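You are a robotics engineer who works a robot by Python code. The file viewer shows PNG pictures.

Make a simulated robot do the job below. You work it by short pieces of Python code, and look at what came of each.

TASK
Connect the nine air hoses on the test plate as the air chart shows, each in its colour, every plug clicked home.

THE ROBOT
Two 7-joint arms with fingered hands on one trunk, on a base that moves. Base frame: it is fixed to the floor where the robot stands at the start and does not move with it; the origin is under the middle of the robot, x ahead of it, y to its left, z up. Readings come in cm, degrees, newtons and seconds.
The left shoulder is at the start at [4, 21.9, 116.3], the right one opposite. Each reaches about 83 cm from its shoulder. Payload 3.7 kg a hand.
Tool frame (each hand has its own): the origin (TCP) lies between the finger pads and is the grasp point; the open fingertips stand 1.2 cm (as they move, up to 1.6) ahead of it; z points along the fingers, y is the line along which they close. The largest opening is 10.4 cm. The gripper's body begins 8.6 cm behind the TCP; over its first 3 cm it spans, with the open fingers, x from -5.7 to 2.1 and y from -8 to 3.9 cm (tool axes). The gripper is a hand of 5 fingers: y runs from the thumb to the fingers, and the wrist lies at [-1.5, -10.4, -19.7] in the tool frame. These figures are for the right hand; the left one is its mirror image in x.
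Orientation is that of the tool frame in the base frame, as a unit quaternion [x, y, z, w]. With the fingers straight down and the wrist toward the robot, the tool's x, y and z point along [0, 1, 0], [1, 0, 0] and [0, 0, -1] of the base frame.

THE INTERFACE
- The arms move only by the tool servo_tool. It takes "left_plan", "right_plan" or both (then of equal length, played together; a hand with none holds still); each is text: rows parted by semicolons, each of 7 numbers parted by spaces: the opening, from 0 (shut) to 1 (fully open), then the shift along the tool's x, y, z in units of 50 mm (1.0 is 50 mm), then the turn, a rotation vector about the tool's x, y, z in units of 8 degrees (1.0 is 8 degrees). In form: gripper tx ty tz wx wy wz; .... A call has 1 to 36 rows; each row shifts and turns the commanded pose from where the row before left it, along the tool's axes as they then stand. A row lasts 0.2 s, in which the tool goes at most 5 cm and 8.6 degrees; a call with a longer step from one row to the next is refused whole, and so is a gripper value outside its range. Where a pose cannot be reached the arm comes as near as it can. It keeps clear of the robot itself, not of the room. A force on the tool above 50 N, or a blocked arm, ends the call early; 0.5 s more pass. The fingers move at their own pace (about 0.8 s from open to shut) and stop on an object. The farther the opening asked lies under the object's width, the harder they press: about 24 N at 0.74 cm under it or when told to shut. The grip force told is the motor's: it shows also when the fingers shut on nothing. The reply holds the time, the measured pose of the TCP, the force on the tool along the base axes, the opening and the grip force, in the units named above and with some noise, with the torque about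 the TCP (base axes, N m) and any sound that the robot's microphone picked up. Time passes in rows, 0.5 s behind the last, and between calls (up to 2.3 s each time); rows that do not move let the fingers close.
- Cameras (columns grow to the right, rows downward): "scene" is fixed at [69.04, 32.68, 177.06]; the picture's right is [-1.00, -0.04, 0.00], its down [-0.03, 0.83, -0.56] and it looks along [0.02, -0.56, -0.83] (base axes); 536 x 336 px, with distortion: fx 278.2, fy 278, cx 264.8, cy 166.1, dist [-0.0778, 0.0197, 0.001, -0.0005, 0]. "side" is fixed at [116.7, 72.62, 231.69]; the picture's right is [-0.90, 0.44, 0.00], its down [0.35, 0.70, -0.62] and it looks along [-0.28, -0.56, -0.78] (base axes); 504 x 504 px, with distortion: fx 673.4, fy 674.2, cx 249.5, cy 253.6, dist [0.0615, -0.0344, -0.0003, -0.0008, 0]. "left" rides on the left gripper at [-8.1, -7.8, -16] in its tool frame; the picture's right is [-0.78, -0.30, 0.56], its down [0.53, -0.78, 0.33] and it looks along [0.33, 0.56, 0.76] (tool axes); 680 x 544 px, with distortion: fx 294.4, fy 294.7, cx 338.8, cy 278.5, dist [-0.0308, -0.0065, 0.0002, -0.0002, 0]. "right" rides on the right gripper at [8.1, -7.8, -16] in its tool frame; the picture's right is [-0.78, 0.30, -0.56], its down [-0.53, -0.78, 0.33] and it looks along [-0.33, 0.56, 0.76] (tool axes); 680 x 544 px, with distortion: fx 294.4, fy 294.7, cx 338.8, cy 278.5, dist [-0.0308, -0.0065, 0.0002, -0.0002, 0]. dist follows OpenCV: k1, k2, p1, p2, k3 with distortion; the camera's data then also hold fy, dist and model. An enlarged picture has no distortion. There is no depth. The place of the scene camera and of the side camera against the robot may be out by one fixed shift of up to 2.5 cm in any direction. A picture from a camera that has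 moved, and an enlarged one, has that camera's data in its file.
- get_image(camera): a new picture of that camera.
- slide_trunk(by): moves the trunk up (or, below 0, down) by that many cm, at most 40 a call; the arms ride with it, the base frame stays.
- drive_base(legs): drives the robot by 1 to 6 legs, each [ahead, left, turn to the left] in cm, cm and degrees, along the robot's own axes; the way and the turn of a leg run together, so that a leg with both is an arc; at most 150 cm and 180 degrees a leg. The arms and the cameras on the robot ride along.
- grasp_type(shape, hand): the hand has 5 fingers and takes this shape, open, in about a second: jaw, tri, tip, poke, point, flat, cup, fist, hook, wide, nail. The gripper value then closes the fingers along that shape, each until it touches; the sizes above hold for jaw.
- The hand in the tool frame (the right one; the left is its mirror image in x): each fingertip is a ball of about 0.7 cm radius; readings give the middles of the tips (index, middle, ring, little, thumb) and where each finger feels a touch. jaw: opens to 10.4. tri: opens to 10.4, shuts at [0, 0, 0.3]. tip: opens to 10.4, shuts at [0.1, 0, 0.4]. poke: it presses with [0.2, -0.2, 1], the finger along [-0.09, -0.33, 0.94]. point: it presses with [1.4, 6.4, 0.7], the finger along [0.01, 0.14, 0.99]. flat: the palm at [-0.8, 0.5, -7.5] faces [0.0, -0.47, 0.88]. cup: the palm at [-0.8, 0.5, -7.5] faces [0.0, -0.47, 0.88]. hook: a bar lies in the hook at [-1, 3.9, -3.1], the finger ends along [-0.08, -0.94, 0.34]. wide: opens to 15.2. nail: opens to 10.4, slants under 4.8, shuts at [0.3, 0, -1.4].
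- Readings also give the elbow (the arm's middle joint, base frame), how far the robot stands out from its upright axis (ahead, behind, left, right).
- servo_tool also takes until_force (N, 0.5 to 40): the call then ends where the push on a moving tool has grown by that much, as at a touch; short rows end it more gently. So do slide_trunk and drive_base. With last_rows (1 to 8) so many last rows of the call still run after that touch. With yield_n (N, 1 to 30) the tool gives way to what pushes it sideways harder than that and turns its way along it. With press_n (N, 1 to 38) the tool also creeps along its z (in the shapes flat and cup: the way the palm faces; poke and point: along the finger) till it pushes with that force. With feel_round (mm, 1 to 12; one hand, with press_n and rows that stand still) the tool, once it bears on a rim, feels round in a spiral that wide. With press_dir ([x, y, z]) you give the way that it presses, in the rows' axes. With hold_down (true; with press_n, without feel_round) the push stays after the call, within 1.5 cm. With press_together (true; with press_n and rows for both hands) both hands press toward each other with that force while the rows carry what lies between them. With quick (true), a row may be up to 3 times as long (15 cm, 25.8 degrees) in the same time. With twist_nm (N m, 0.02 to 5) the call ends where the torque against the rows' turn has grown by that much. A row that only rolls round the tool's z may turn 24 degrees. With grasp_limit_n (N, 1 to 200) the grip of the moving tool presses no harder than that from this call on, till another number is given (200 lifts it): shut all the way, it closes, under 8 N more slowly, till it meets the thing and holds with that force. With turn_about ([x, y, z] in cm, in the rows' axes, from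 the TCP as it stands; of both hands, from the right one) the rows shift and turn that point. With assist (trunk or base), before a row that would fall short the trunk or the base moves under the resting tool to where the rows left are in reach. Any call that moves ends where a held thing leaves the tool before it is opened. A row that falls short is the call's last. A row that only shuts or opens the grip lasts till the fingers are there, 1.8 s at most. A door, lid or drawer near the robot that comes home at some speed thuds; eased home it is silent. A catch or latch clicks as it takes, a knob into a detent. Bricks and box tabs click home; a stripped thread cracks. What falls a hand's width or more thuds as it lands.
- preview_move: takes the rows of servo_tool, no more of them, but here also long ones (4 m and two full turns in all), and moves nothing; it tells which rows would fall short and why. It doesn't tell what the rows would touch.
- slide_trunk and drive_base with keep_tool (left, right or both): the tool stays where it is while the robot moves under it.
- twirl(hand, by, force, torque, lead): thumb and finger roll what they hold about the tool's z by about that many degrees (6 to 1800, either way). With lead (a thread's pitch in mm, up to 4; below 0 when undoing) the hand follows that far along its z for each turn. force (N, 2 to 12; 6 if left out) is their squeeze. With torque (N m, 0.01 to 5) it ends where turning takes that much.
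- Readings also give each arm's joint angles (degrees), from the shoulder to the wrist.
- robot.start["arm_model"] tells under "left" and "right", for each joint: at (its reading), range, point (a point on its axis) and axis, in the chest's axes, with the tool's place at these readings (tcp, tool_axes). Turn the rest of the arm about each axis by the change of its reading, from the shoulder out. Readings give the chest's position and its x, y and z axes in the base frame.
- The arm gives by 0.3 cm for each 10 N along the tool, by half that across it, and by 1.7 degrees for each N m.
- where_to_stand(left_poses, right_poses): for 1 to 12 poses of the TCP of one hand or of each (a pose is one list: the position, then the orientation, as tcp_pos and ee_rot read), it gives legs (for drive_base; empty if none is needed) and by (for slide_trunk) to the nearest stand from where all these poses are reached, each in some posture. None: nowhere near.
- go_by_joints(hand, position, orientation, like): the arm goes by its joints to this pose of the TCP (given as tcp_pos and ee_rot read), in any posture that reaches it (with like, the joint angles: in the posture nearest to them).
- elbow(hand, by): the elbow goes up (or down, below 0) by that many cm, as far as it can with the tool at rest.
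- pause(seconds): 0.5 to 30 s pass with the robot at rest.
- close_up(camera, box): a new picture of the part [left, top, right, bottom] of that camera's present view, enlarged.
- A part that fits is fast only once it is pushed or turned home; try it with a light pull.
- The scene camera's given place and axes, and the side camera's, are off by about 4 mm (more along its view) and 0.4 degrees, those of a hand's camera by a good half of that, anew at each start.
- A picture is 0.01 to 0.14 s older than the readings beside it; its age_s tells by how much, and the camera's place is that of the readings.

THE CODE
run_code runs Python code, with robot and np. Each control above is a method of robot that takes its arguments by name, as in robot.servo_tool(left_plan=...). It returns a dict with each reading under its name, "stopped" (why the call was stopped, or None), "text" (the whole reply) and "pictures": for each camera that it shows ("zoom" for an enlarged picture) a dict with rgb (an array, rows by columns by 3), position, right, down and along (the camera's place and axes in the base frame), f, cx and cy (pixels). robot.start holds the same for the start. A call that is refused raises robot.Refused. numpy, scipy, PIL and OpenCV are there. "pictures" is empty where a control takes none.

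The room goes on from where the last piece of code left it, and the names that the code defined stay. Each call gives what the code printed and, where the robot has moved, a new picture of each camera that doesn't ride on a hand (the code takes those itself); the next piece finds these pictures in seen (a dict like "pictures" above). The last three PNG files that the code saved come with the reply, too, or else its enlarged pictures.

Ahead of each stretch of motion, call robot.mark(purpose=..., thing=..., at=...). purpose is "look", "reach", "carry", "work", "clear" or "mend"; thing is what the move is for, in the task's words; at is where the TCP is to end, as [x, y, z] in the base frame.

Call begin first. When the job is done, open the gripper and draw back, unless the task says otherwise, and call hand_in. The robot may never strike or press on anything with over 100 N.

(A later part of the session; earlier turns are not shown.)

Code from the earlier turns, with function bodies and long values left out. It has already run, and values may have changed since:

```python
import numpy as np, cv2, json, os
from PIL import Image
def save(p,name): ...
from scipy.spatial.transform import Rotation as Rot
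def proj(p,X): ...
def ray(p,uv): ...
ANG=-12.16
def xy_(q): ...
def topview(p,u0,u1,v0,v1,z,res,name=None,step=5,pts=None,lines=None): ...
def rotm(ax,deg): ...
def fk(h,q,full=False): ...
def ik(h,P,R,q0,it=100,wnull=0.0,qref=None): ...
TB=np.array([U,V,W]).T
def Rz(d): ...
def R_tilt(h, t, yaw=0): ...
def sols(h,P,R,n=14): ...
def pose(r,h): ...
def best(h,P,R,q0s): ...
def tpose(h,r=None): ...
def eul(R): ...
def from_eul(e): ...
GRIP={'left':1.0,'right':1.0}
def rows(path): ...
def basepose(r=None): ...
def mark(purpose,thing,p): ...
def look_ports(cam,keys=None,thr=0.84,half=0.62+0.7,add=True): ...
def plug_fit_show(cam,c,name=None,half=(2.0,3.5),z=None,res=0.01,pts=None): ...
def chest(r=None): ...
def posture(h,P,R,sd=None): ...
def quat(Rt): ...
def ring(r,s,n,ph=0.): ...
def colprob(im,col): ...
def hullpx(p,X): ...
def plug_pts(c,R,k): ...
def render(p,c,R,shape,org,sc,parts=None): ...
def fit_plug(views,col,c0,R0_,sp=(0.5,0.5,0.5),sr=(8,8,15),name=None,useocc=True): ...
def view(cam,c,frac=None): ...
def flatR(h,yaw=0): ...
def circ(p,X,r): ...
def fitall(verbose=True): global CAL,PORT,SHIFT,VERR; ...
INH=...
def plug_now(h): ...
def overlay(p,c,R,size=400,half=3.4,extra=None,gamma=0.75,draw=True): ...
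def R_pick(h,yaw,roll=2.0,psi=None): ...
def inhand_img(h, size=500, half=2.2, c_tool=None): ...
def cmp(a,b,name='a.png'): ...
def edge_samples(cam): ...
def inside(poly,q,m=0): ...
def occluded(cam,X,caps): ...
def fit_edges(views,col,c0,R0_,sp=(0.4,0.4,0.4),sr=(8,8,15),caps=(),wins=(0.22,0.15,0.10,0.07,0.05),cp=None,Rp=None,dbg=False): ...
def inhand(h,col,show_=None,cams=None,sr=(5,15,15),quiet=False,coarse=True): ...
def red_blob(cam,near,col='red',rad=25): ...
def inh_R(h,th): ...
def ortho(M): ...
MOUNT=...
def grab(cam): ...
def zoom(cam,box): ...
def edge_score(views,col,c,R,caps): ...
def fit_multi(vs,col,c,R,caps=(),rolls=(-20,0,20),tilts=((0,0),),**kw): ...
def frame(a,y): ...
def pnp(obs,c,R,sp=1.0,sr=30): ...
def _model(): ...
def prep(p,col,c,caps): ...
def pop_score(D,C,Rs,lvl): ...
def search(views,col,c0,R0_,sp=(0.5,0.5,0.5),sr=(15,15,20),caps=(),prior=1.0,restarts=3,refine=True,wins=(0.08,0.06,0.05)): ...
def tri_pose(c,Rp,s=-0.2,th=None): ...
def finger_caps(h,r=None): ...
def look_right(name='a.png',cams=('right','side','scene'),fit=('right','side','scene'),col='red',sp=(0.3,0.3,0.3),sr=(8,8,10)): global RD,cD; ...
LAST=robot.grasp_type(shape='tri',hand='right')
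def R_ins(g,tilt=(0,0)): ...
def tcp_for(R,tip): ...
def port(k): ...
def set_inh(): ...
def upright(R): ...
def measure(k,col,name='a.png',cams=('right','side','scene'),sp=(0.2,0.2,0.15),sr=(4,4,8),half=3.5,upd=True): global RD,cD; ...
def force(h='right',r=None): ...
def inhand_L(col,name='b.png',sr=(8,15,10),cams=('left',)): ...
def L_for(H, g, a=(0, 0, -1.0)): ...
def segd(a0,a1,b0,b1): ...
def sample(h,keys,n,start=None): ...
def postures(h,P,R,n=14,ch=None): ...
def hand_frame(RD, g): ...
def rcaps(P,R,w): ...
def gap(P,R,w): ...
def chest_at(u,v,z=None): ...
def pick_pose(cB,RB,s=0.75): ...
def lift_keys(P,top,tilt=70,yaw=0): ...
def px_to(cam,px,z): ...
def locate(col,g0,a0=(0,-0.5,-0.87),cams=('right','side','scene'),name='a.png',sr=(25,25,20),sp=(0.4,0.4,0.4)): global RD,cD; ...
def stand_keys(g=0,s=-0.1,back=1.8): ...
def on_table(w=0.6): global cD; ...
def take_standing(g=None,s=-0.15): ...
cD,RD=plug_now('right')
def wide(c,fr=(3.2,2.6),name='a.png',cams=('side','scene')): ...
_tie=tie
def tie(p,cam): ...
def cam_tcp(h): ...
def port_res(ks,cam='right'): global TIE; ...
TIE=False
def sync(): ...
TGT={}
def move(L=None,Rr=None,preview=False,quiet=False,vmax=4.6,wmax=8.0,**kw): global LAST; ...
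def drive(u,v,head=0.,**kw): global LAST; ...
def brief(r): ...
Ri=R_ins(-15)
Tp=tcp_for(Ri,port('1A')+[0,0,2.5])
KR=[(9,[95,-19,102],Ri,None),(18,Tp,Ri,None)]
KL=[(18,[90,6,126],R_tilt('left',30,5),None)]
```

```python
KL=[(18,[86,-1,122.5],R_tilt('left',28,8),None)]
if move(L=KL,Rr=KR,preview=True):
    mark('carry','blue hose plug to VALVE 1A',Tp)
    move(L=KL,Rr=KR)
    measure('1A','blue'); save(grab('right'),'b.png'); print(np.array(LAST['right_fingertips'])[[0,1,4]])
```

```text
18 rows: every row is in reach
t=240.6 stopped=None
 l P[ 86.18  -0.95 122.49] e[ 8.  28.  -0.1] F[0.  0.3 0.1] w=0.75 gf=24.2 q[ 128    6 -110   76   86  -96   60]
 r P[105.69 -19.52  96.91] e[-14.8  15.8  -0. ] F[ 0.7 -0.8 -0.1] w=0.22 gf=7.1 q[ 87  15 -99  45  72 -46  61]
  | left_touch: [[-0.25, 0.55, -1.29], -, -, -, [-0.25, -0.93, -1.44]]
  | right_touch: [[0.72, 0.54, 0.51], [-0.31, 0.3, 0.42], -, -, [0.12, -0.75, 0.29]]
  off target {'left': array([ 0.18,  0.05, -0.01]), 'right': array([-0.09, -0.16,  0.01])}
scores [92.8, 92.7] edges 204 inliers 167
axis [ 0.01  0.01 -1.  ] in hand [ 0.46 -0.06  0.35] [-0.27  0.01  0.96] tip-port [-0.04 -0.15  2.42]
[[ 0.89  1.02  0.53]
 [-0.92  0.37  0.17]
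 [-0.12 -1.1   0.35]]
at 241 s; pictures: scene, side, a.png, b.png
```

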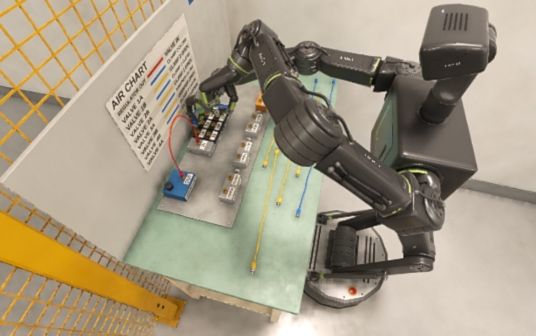

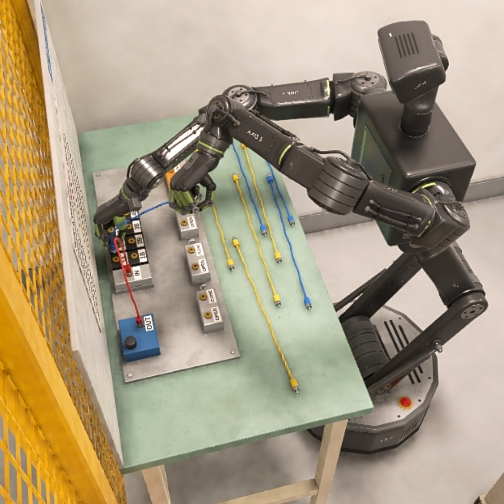

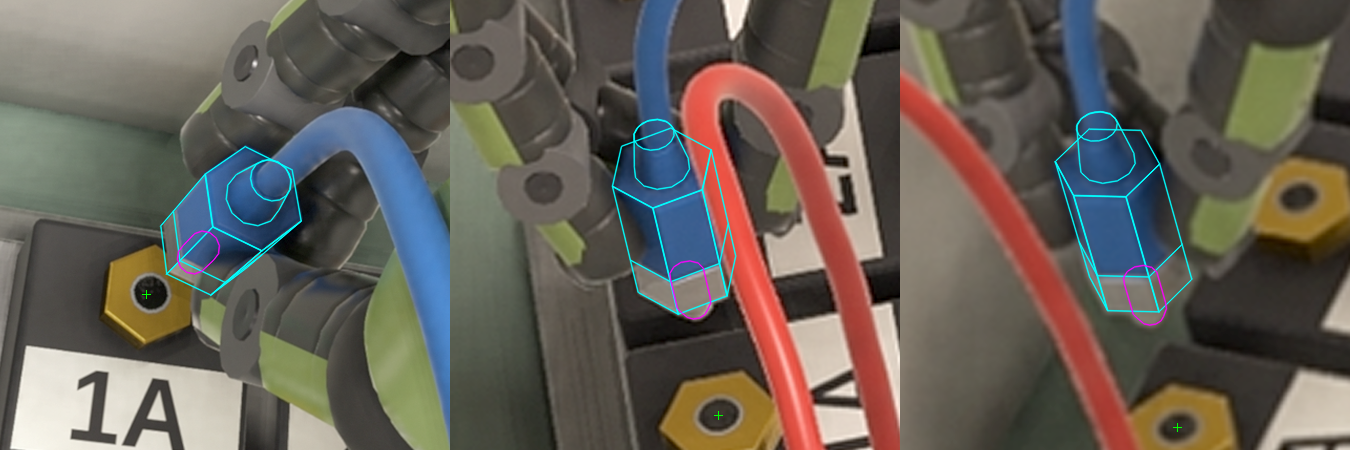

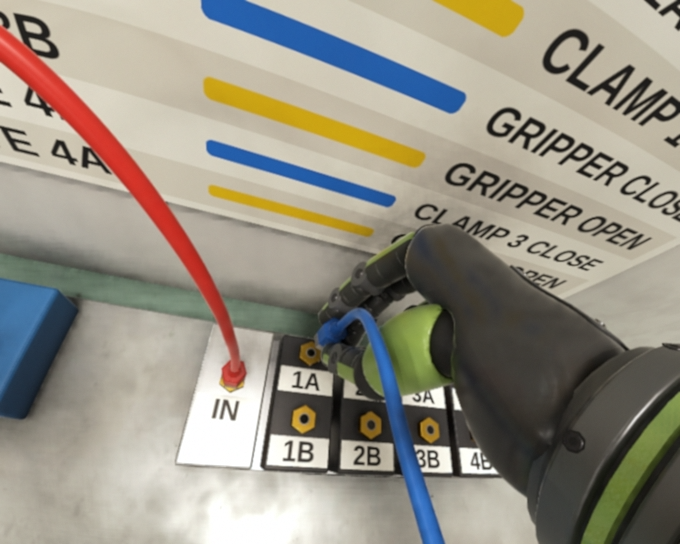

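```python
def tip_err(k): return cD+2.66*RD[:,2]-port(k)
def lower(k,col,thing,h=0.4):
    Ri=upright(tpose('right')[1]); Tp=tcp_for(Ri,port(k)+[-0.02,0,h])
    mark('work',thing,Tp-[0,0,1.5])
    move(Rr=[(6,Tp,Ri,None)],quiet=True); measure(k,col); return tip_err(k)
def push(k,extra=0.0,fmax=14):
    e=tip_err(k); P,R=tpose('right'); d=np.array([-e[0],-e[1],0])
    r=move(Rr=[(2,P+d*0.9+[0,0,-min(0.2,max(e[2],0)*0.6)],R,None),(5,P+d+[-0.03,0,-e[2]-0.6],R,None),(11,P+d+[-0.13,0,-e[2]-1.8-extra],R,None)],until_force=fmax)
    return 'snap' in r['text']
def pull():
    P,R=tpose('right'); F=force(); dz=max(F[2],0)*0.075+0.36
    move(Rr=[(3,P+[0.08,0,dz],R,None),(5,P+[0.08,0,dz],R,None)],quiet=True)
    print('pull',force(),'moved',tpose('right')[0]-P,'w',LAST['right_grip_width'],[l for l in LAST['text'].split('\n') if 'heard' in l])
e=lower('1A','blue','blue hose plug into VALVE 1A')
if np.hypot(*e[:2])<0.2:
    if push('1A'): pull()
    print(np.array(LAST['right_fingertips'])[[0,1,4]])
    measure('1A','blue',name='b.png',upd=False,sp=(0.2,0.2,0.4));
```

```text
scores [102.5, 102.1] edges 214 inliers 180
axis [ 0.01 -0.01 -1.  ] in hand [ 0.52 -0.09  0.17] [-0.27  0.02  0.96] tip-port [-0.01  0.19  0.62]
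t=244.7 stopped=None
 l P[ 85.93  -0.97 122.52] e[ 7.9 28.  -0.2] F[0.3 0.3 0.1] w=0.76 gf=24.4 q[ 128    5 -110   76   86  -96   60]
 r P[105.57 -19.36  93.1 ] e[-14.9  15.4   0.2] F[-0.3 -0.8  6.9] w=0.22 gf=8.2 q[ 83  12 -98  40  71 -43  59]
  | left_touch: [[-0.19, 0.55, -1.28], -, -, -, [-0.28, -0.87, -1.41]]
  | right_touch: [[0.68, 0.6, 0.47], [-0.4, 0.2, 0.2], -, -, [0.02, -0.59, 0.24]]
  off target {'right': array([-0.04, -0.02,  0.59])}
[[ 0.89  1.02  0.53]
 [-0.98  0.22  0.21]
 [-0.13 -0.98  0.26]]
scores [99.9, 99.2] edges 206 inliers 166
axis [-0.   -0.02 -1.  ] in hand [ 0.6   0.1  -0.19] [-0.28  0.01  0.96] tip-port [-0.02 -0.1  -0.84]
at 245 s; pictures: scene, side, a.png, b.png
```

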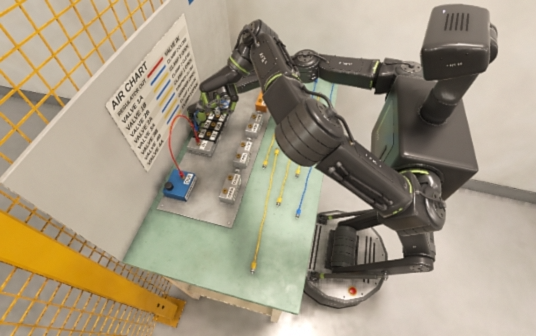

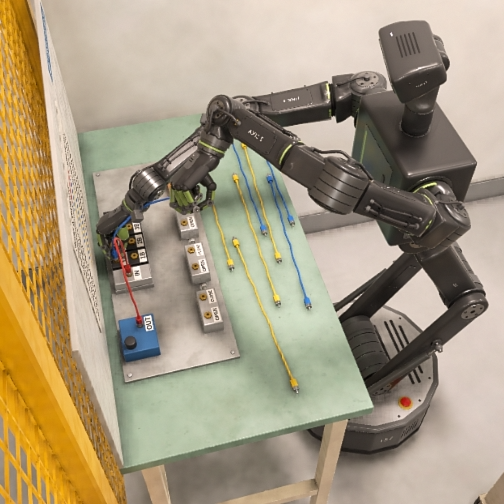

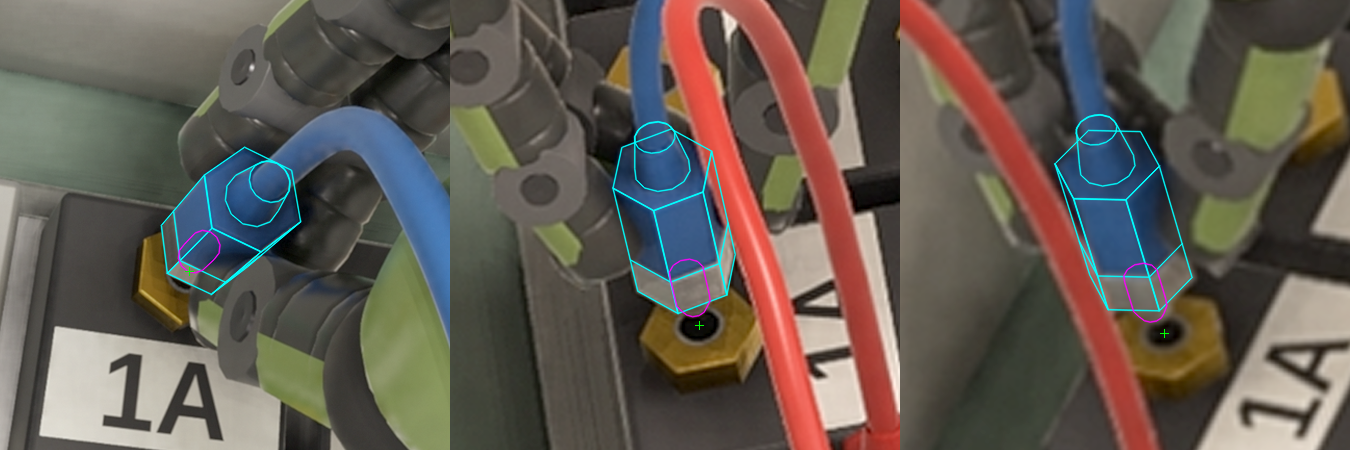

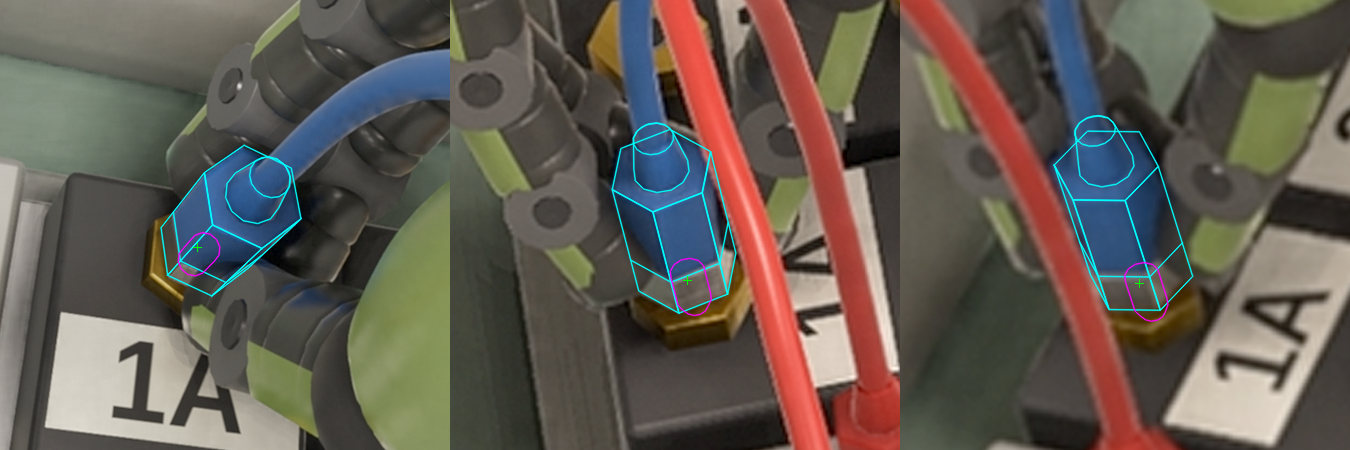

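```python
P,R=tpose('right')
r=move(Rr=[(1,P,R,0.0),(2,P,R,0.0),(6,P+[-0.06,0.05,-0.6],R,0.0)],grasp_limit_n=11.5,until_force=9)
print(np.array(LAST['right_fingertips'])[[0,1,4]])
measure('1A','blue',name='b.png',upd=False,sp=(0.2,0.2,0.5));
```

```text
t=246.4 stopped=None
 l P[ 85.92  -0.88 122.53] e[ 8.  28.  -0.2] F[ 0.4 -0.4  0.1] w=0.76 gf=24.1 q[ 128    5 -110   76   86  -96   59]
 r P[105.63 -19.39  92.7 ] e[-14.9  15.6   0. ] F[-1.5 -0.6 12.9] w=0.22 gf=11.7 q[  84   12 -102   40   74  -42   60]
  | left_touch: [[-0.12, 0.55, -1.3], -, -, -, [-0.36, -0.91, -1.32]]
  | right_touch: [[0.61, 0.7, 0.5], -, -, -, [-0.1, -0.51, 0.13]]
  | heard: snap
  off target {'right': array([ 0.12, -0.08,  0.2 ])}
[[ 0.89  1.02  0.53]
 [-0.9   0.08  0.05]
 [-0.24 -0.76  0.17]]
scores [105.7, 105.6] edges 203 inliers 162
axis [ 0.01 -0.   -1.  ] in hand [ 0.63  0.1  -0.35] [-0.27  0.01  0.96] tip-port [ 0.05 -0.11 -1.08]
at 246 s; pictures: scene, side, b.png
```

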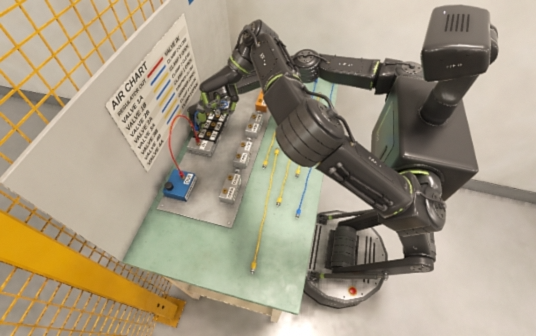

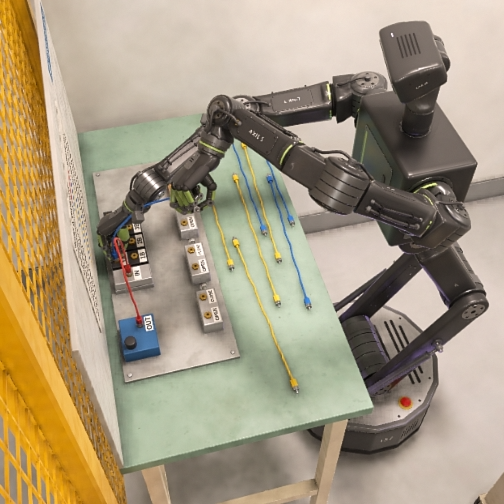

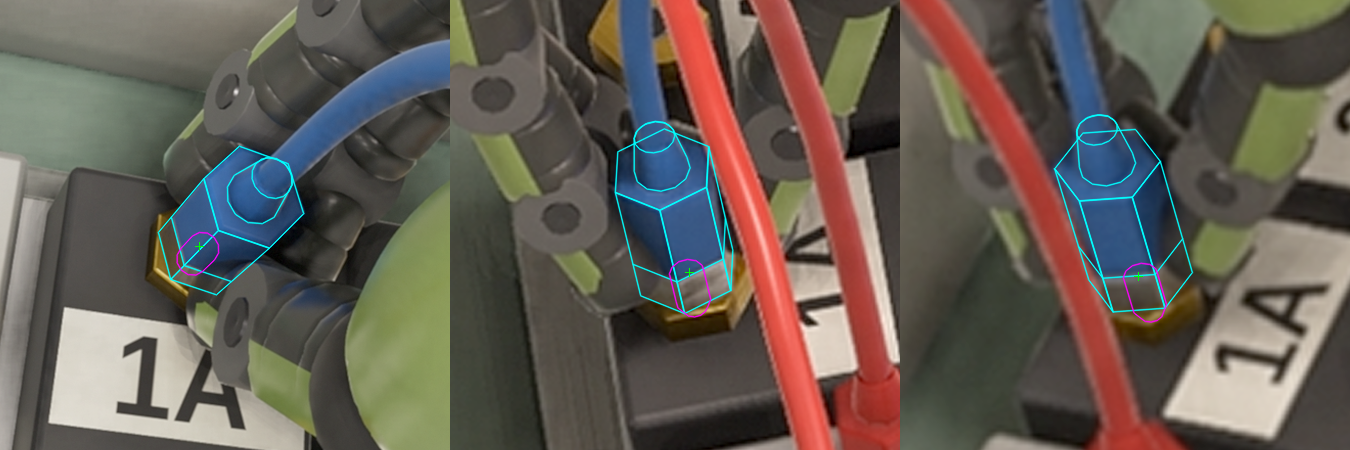

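```python
pull()
inhand_L('blue',name='a.png')
def handover_keys(H,g,via,viaL=None,n=26):
    H=np.array(H,float); PL,RL=L_for(H,g); Rp=frame([0,0,-1.],Rz(g+3)@[1,0,0]); T,RR=tri_pose(H,Rp,s=-0.3)
    xr=Rz(g)@[0,1,0]; pre=T-xr*6+[0,0,3.5]
    P,R=tpose('right'); x0=R[:,0].copy(); x0[2]=0; x0/=np.linalg.norm(x0)
    KR=[(2,P+[0,0,-0.25],R,0.26),(3,P+[0,0,-0.25],R,0.26),(6,P-x0*2.2+[-0.3,0,2.0],R,None),(10,P-x0*6+[-2,0,6],R,None),(17,via,R_tilt('right',-15,(g-15)/2),0.25),(n,pre,RR,0.25)]
    P,R=tpose('left'); KL=[(6,P,R,None)]+([viaL] if viaL else [])+[(n+3,PL,RL,None)]
    return KL,KR,PL
KL,KR,PL=handover_keys((84,-17,109.5),-56,[88,-28,108])
move(L=KL,Rr=KR,preview=True)
```

```text
pull [ 0.45 -0.58 -2.99] moved [-0.06  0.24  0.34] w 0.12 []
scores [42.1, 42.0] edges 84 inliers 83
left in hand [-0.97  0.1  -1.16] theta 95.6 swivel -0.2 axis [-0.12  0.82  0.55]
30 rows: every row is in reach
at 248 s; pictures: scene, side, a.png
```

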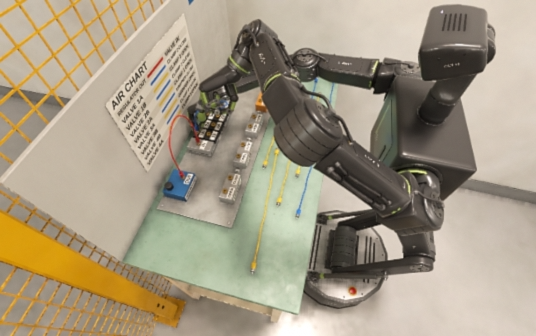

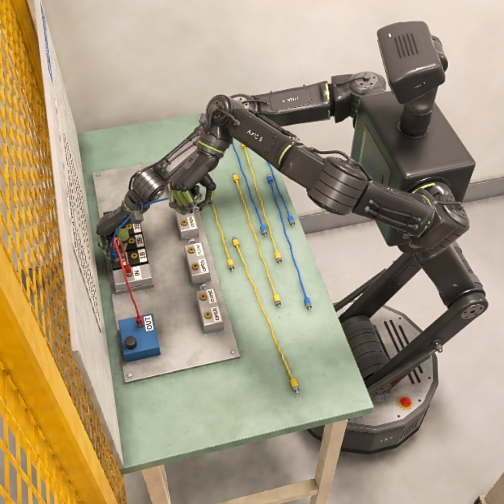

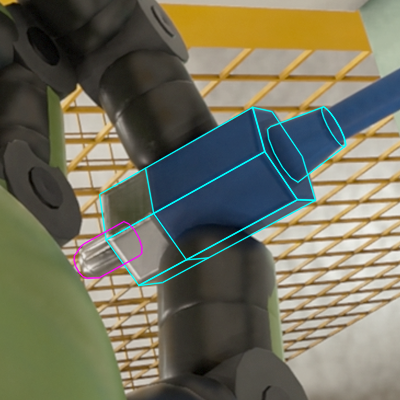

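```python
measure('1A','blue',name=None,upd=False,sp=(0.3,0.3,0.5))
def check_seat(k,col,cams=('side','scene','right'),name='c.png'):
    c0=port(k)+[0,0,1.59]; R0_=frame([0,0,-1.],[1,0,0])
    vs=[v for v in(view(c,c0,frac=8 if c=='right' else 12) for c in cams) if v is not None]
    c,R=search(vs,col,c0,R0_,sp=(0.05,0.05,0.3),sr=(1,1,25),restarts=2); print(k,'tip-port',c+2.66*R[:,2]-port(k))
    im=np.hstack([overlay(v,c,R,400,3.2) for v in vs])
    if name: Image.fromarray(im).save(name)
    return im
mark('carry','blue hose, other plug, to the right hand',PL)
move(L=KL,Rr=KR,until_force=None) if False else move(L=KL,Rr=KR)
cD,RD=plug_now('left')
look_right(name='a.png',cams=('left','right','side','scene'),fit=('left','right','side','scene'),col='blue',sp=(0.2,0.2,0.2),sr=(15,15,15))
save(grab('right'),'b.png'); check_seat('1A','blue');
```

```text
scores [104.4, 104.1] edges 204 inliers 171
axis [ 0.01 -0.02 -1.  ] in hand [ 0.56  0.1  -0.22] [-0.27  0.03  0.96] tip-port [-0.    0.06 -0.89]
t=255.1 stopped=None
 l P[ 84.55 -18.36 108.54] e[-146.3  -84.4  179.9] F[-0.5 -0.5  0.1] w=0.71 gf=23.9 q[ 46  16 -75 107 -40 -61 172]
 r P[ 78.8  -20.63 113.86] e[-53.1  15.1   0. ] F[-0.2 -0.   0.2] w=2.51 gf=0.1 q[ 118   31 -100  117   78 -101  139]
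  | left_touch: [[-0.3, 0.39, -1.52], -, -, -, [-0.23, -0.91, -1.4]]
  off target {'left': array([-0.07, -0.28, -0.11]), 'right': array([-0.1 , -0.28,  0.21])}
scores [145.9, 145.9] edges 329 inliers 273
plug [ 83.64 -17.18 109.39] [ 0.11  0.03 -0.99] in hand [4.58 0.16 5.85] [-0.15  0.04  0.99] tips in plug frame [array([-0.49, -4.91, -4.75]), array([ 0.05, -6.55, -4.52]), array([ 3.67, -4.41, -4.88])]
scores [139.9, 139.8] edges 293 inliers 215
1A tip-port [ 0.   -0.17 -1.16]
at 255 s; pictures: scene, side, a.png, b.png, c.png
```

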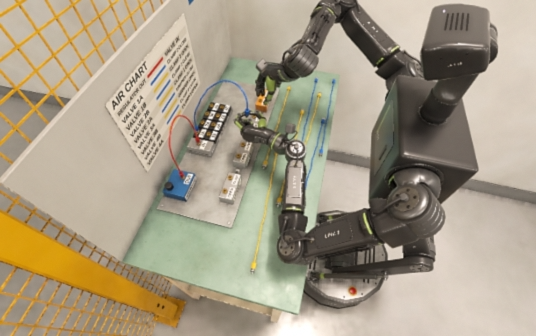

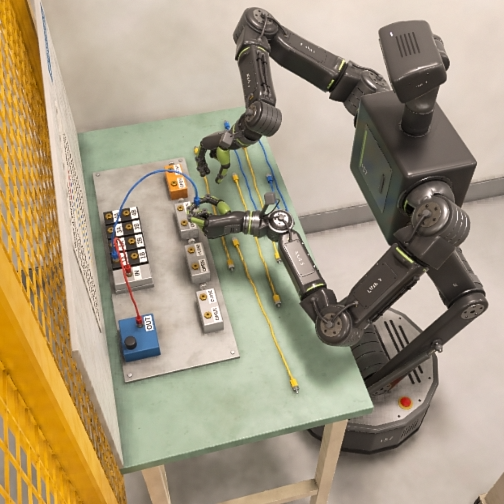

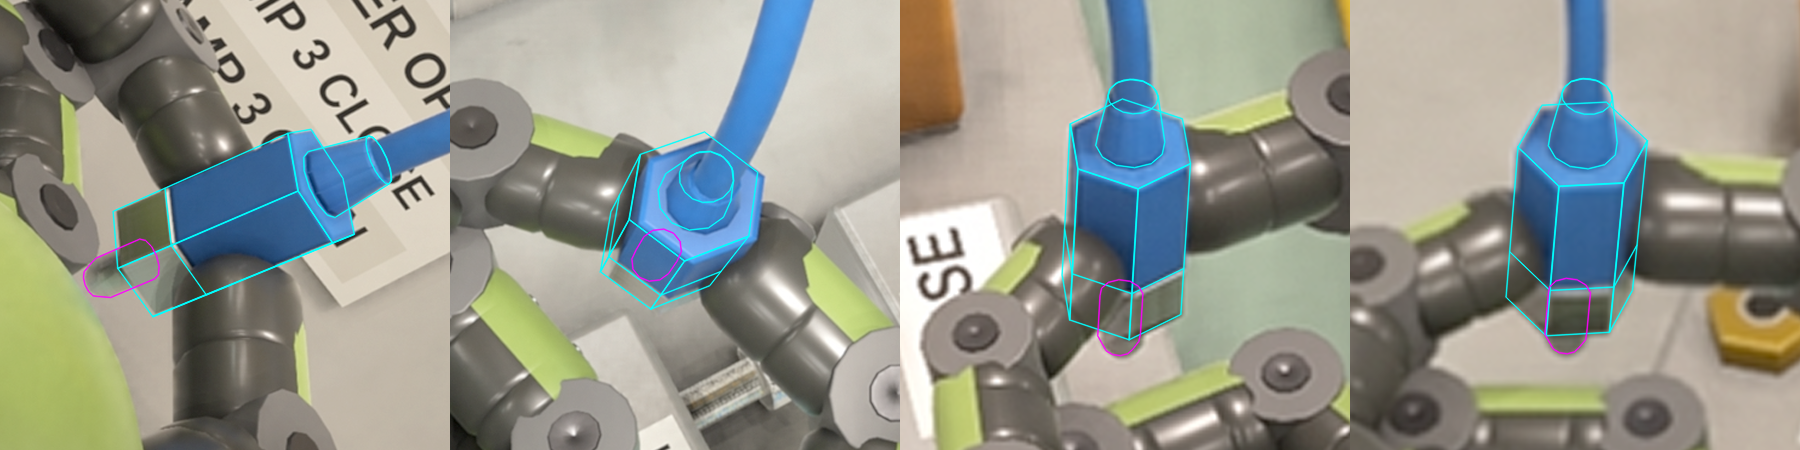

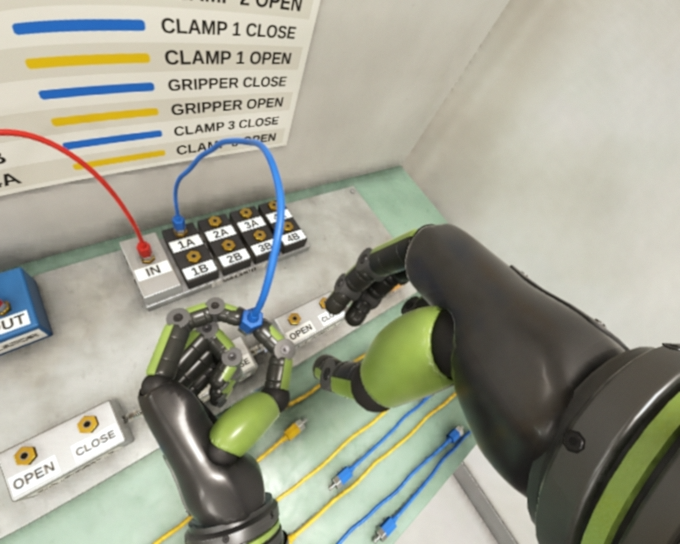

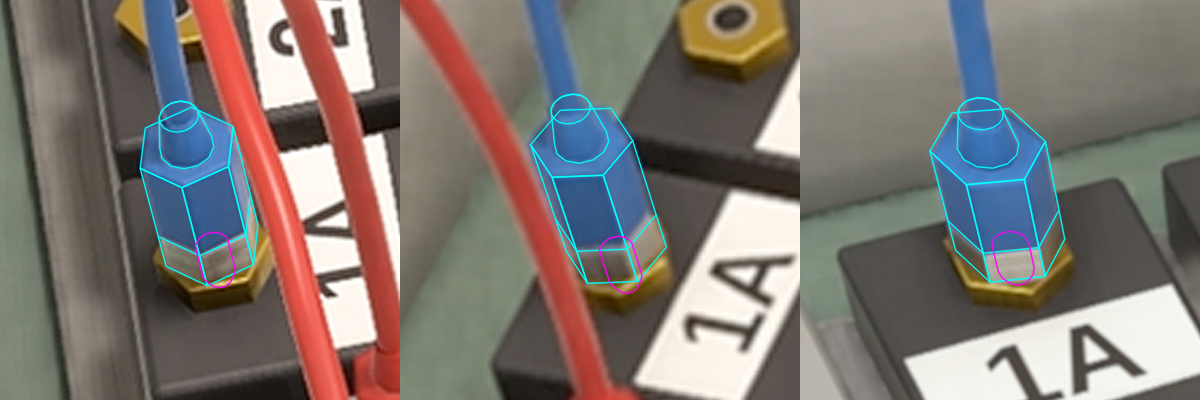

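```python
TRI=np.array([-0.12,0.05,0.36])
def left_az():
    P,R=tpose('left'); ft=np.array(LAST['left_fingertips']); d=R@(ft[0]-ft[4]); return np.degrees(np.arctan2(d[1],d[0]))-90
def hand_approach(col,thing,s=-0.38):
    g=left_az(); Rp=frame(RD[:,2],Rz(g)@[1,0,0]); T,RR=tri_pose(cD,Rp,s=s); up=-RD[:,2]
    mark('reach',thing,T)
    move(Rr=[(5,T+up*2.6-RR[:,0]*1.6,RR,0.25),(9,T+up*1.6,RR,0.25)],quiet=True)
    look_right(name='a.png',cams=('right','side','scene'),fit=('right','side','scene'),col=col,sp=(0.2,0.2,0.2),sr=(8,8,10))
    Rp=frame(RD[:,2],Rz(g)@[1,0,0]); T,RR=tri_pose(cD,Rp,s=s); print('g',g,'gap',gap(T,RR,1.4).ravel())
    return T,RR
def hand_close(T,RR,col):
    move(Rr=[(4,T,RR,0.21),(5,T,RR,0.2),(6,T,RR,0.0),(9,T,RR,0.0)],grasp_limit_n=7.5)
    look_right(name='b.png',cams=('right','side','scene'),fit=('right','side','scene'),col=col,sp=(0.15,0.15,0.15),sr=(5,5,12))
    print(np.array(LAST['right_fingertips'])[[0,1,4]])
T,RR=hand_approach('blue','blue hose plug in the left hand')
```

```text
scores [84.7, 84.6] edges 183 inliers 160
plug [ 83.63 -17.1  109.47] [ 0.11 -0.02 -0.99] in hand [-0.63 -0.03  2.07] [-0.29  0.04  0.96] tips in plug frame [array([-2.28,  0.25, -1.94]), array([-1.77, -1.35, -1.47]), array([ 1.88,  0.72, -1.95])]
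g -52.46873409933189 gap [0.38 1.19 0.82 0.2  0.47 0.58]
at 257 s; pictures: scene, side, a.png
```

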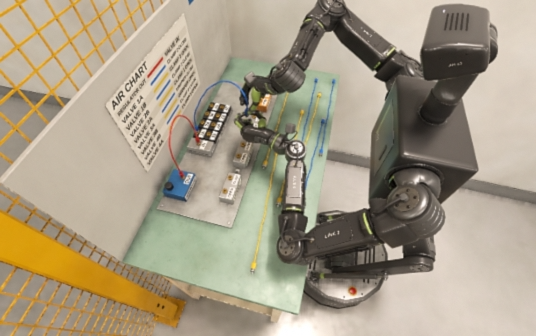

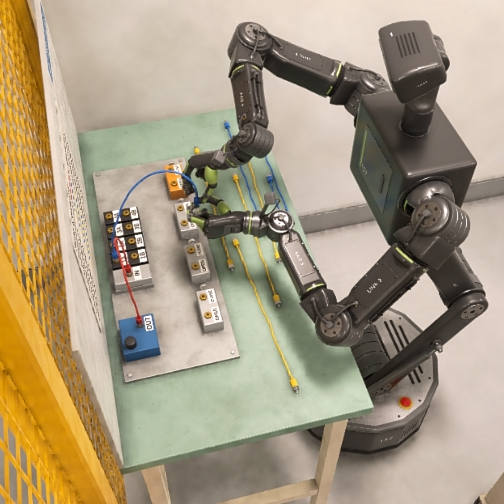

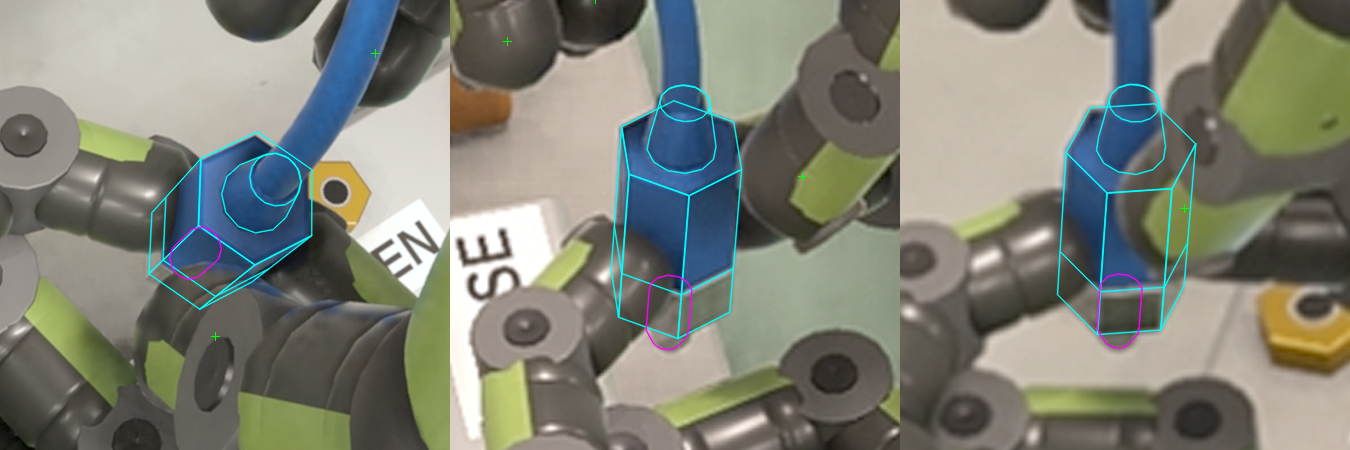

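```python
hand_close(T,RR,'blue')
```

```text
t=260.6 stopped=None
 l P[ 84.57 -18.36 108.49] e[-146.5  -84.5  179.7] F[ 0.5 -0.2 -0.6] w=0.62 gf=23.8 q[ 46  16 -75 107 -40 -61 172]
 r P[ 83.51 -16.84 110.24] e[-51.1  19.9  -4.8] F[-0.3  0.3  0.2] w=0.24 gf=5.2 q[ 112   23 -104  110   66  -98  143]
  | left_touch: [[-0.52, 0.61, -1.41], -, -, -, [-0.29, -0.77, -1.36]]
  | right_touch: [[0.5, 0.49, 0.61], [-0.47, 1.02, 0.49], -, -, [-0.12, -0.45, 0.31]]
  off target {'right': array([-0.03,  0.19,  0.02])}
scores [25.2, 25.1] edges 76 inliers 71
plug [ 83.71 -17.09 109.51] [ 0.11  0.02 -0.99] in hand [-0.24  0.27  0.71] [-0.24 -0.02  0.97] tips in plug frame [array([-0.33,  0.95, -0.66]), array([-0.87, -0.89, -0.12]), array([ 1.15,  0.52, -0.48])]
[[ 0.89  0.31  0.32]
 [-0.79  1.37  0.48]
 [ 0.03 -0.98  0.25]]
at 261 s; pictures: scene, side, b.png
```

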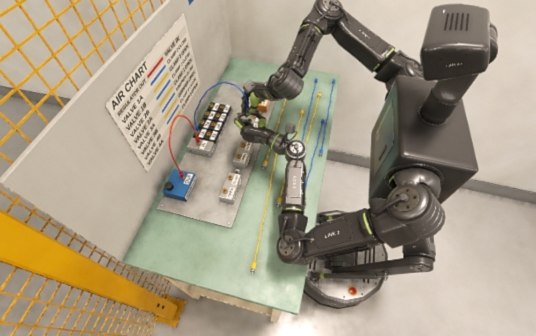

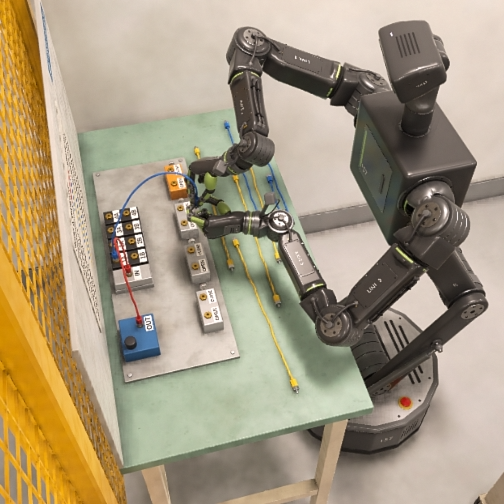

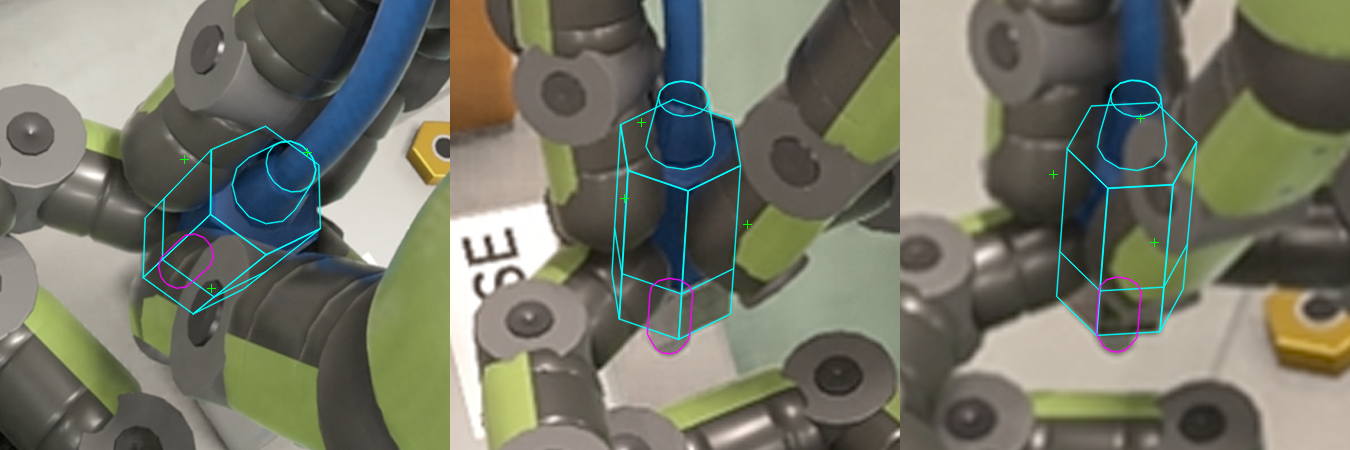

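```python
P,R=tpose('right')
mark('mend','blue hose plug, centre the grip',P)
move(Rr=[(1,P,R,0.21),(3,P,R,0.21)])
look_right(name='a.png',cams=('right','side','scene'),fit=('right','side','scene'),col='blue',sp=(0.2,0.2,0.15),sr=(8,8,12))
print(np.array(LAST['right_fingertips'])[[0,1,4]])
```

```text
t=262.0 stopped=None
 l P[ 84.55 -18.33 108.55] e[-146.3  -84.4  179.9] F[ 0.1 -0.5 -0.8] w=0.66 gf=23.8 q[ 46  16 -75 107 -40 -61 172]
 r P[ 83.52 -16.82 110.19] e[-51.1  19.8  -4.8] F[-0.1  0.6  0.6] w=2.13 gf=0.1 q[ 112   23 -104  110   66  -98  143]
  | left_touch: [[-0.43, 0.59, -1.45], -, -, -, [-0.5, -0.78, -1.42]]
  off target {'right': array([ 0.02,  0.02, -0.05])}
scores [71.1, 70.2] edges 177 inliers 148
plug [ 83.76 -17.06 109.53] [-0.03 -0.09 -1.  ] in hand [-0.19  0.28  0.66] [-0.41 -0.03  0.91] tips in plug frame [array([-1.71,  0.36, -0.77]), array([-1.24, -1.01,  0.03]), array([ 2.07,  0.71, -0.29])]
[[ 0.9   1.82  0.35]
 [-0.75  1.77  0.49]
 [-0.01 -1.9   0.37]]
at 262 s; pictures: scene, side, a.png
```

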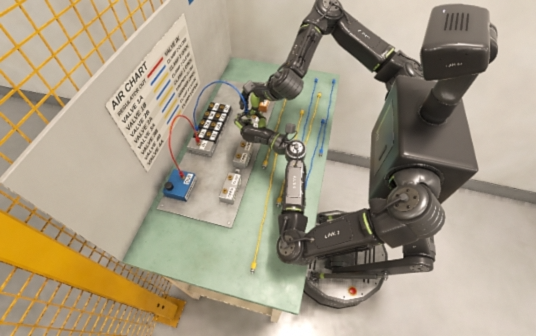

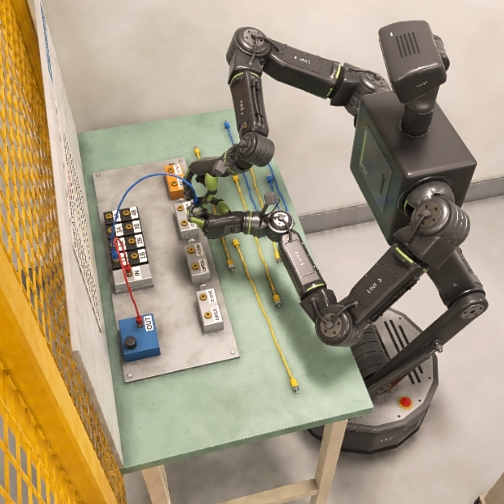

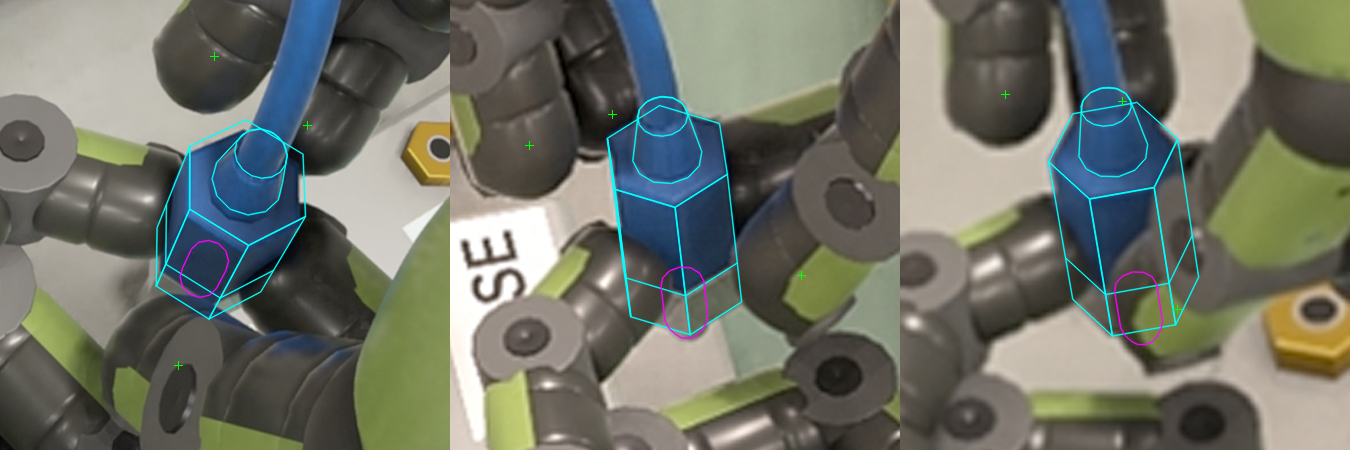

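```python
TRI=np.array([0.0,0.1,0.36]); TH=11
g=left_az(); Rp=frame(RD[:,2],Rz(g)@[1,0,0]); T,RR=tri_pose(cD,Rp,s=-0.28); print(g,T,eul(RR),gap(T,RR,1.4).ravel())
move(Rr=[(4,T,RR,0.21),(5,T,RR,0.21)])
look_right(name='a.png',cams=('right','side','scene'),fit=('right','side','scene'),col='blue',sp=(0.15,0.15,0.15),sr=(6,6,10))
P,R=tpose('right'); c=R.T@(cD-P); a=R.T@RD[:,2]; print('at tips',c+a*(0.36-c[2])/a[2],'s',(0.36-c[2])/a[2])
```

```text
-58.74357575575871 [ 83.67 -16.95 110.16] [-58.07   6.98  -3.52] [0.2  1.01 0.82 0.06 0.43 0.51]
t=263.5 stopped=None
 l P[ 84.55 -18.33 108.54] e[-146.6  -84.4  179.6] F[-0.8 -0.3 -0.3] w=0.66 gf=24.7 q[ 46  16 -75 107 -40 -61 173]
 r P[ 83.68 -17.04 110.27] e[-58.2   6.9  -3.4] F[ 0.6 -0.3 -0.7] w=2.13 gf=0.0 q[ 115   15 -108   96   80 -102  136]
  | left_touch: [[-0.36, 0.64, -1.54], -, -, -, [-0.47, -0.87, -1.41]]
  off target {'right': array([ 0.01, -0.08,  0.11])}
scores [49.7, 49.6] edges 172 inliers 137
plug [ 83.73 -17.05 109.59] [-0.04 -0.07 -1.  ] in hand [-0.05 -0.    0.68] [-0.19 -0.02  0.98] tips in plug frame [array([-2.  ,  0.23, -0.55]), array([-1.44, -1.26, -0.09]), array([ 1.81,  0.59, -0.28])]
at tips [0.01 0.   0.36] s -0.3298909252709439
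at 263 s; pictures: scene, side, a.png
```

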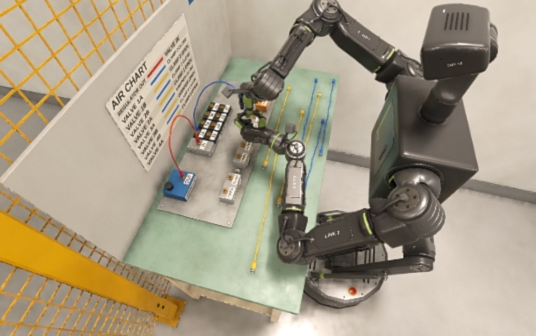

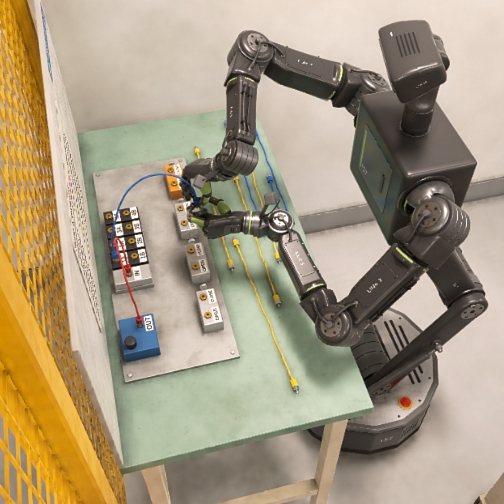

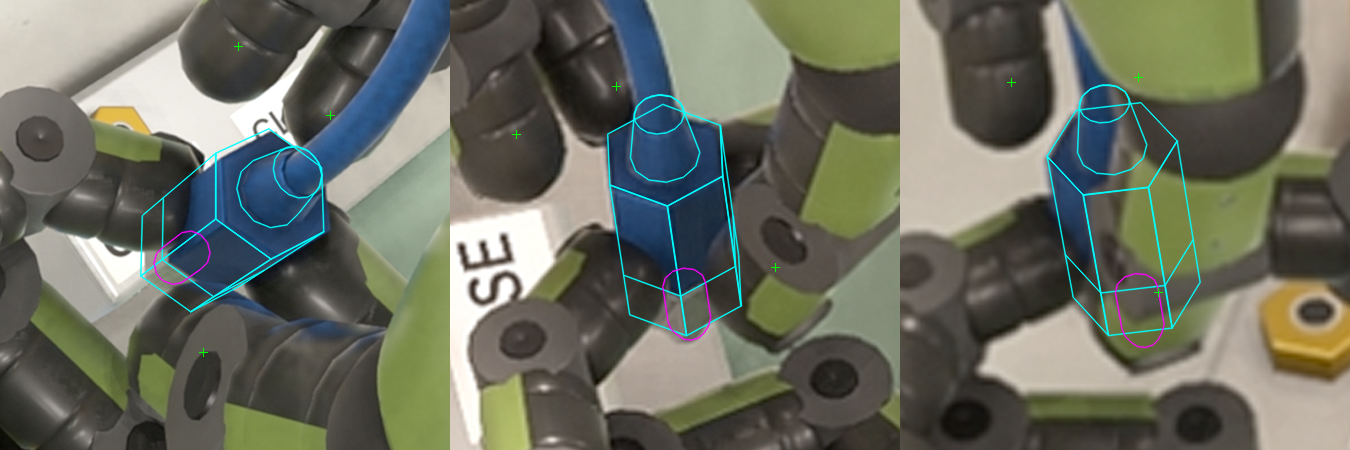

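```python
P,R=tpose('right')
move(Rr=[(1,P,R,0.0),(4,P,R,0.0)],grasp_limit_n=7.5)
look_right(name='b.png',cams=('right','side','scene'),fit=('right','side','scene'),col='blue',sp=(0.15,0.15,0.15),sr=(8,8,12))
print(np.array(LAST['right_fingertips'])[[0,1,4]])
```

```text
t=265.2 stopped=None
 l P[ 84.53 -18.2  108.72] e[-146.3  -84.4  179.9] F[-1.1  0.8 -0.8] w=0.64 gf=23.9 q[ 46  16 -75 107 -40 -61 173]
 r P[ 83.71 -17.06 110.3 ] e[-58.2   7.   -3.4] F[ 0.7 -0.8  0.4] w=0.47 gf=7.4 q[ 115   15 -108   96   80 -102  136]
  | left_touch: [[-0.5, 0.73, -1.36], -, -, -, [-0.45, -0.78, -1.36]]
  | right_touch: [[0.76, 0.38, 0.73], [-0.62, 0.45, 0.63], -, -, [-0.01, -0.81, 0.3]]
  off target {'right': array([ 0.03, -0.02,  0.03])}
scores [24.6, 24.6] edges 96 inliers 83
plug [ 83.67 -17.07 109.53] [ 0.04  0.07 -1.  ] in hand [-0.13 -0.06  0.76] [-0.05 -0.1   0.99] tips in plug frame [array([-0.96,  0.77, -0.5 ]), array([-0.79, -1.04, -0.31]), array([ 1.29,  0.57, -0.38])]
[[ 0.93  0.65  0.38]
 [-0.85  1.05  0.52]
 [ 0.02 -1.42  0.26]]
at 265 s; pictures: scene, side, b.png
```

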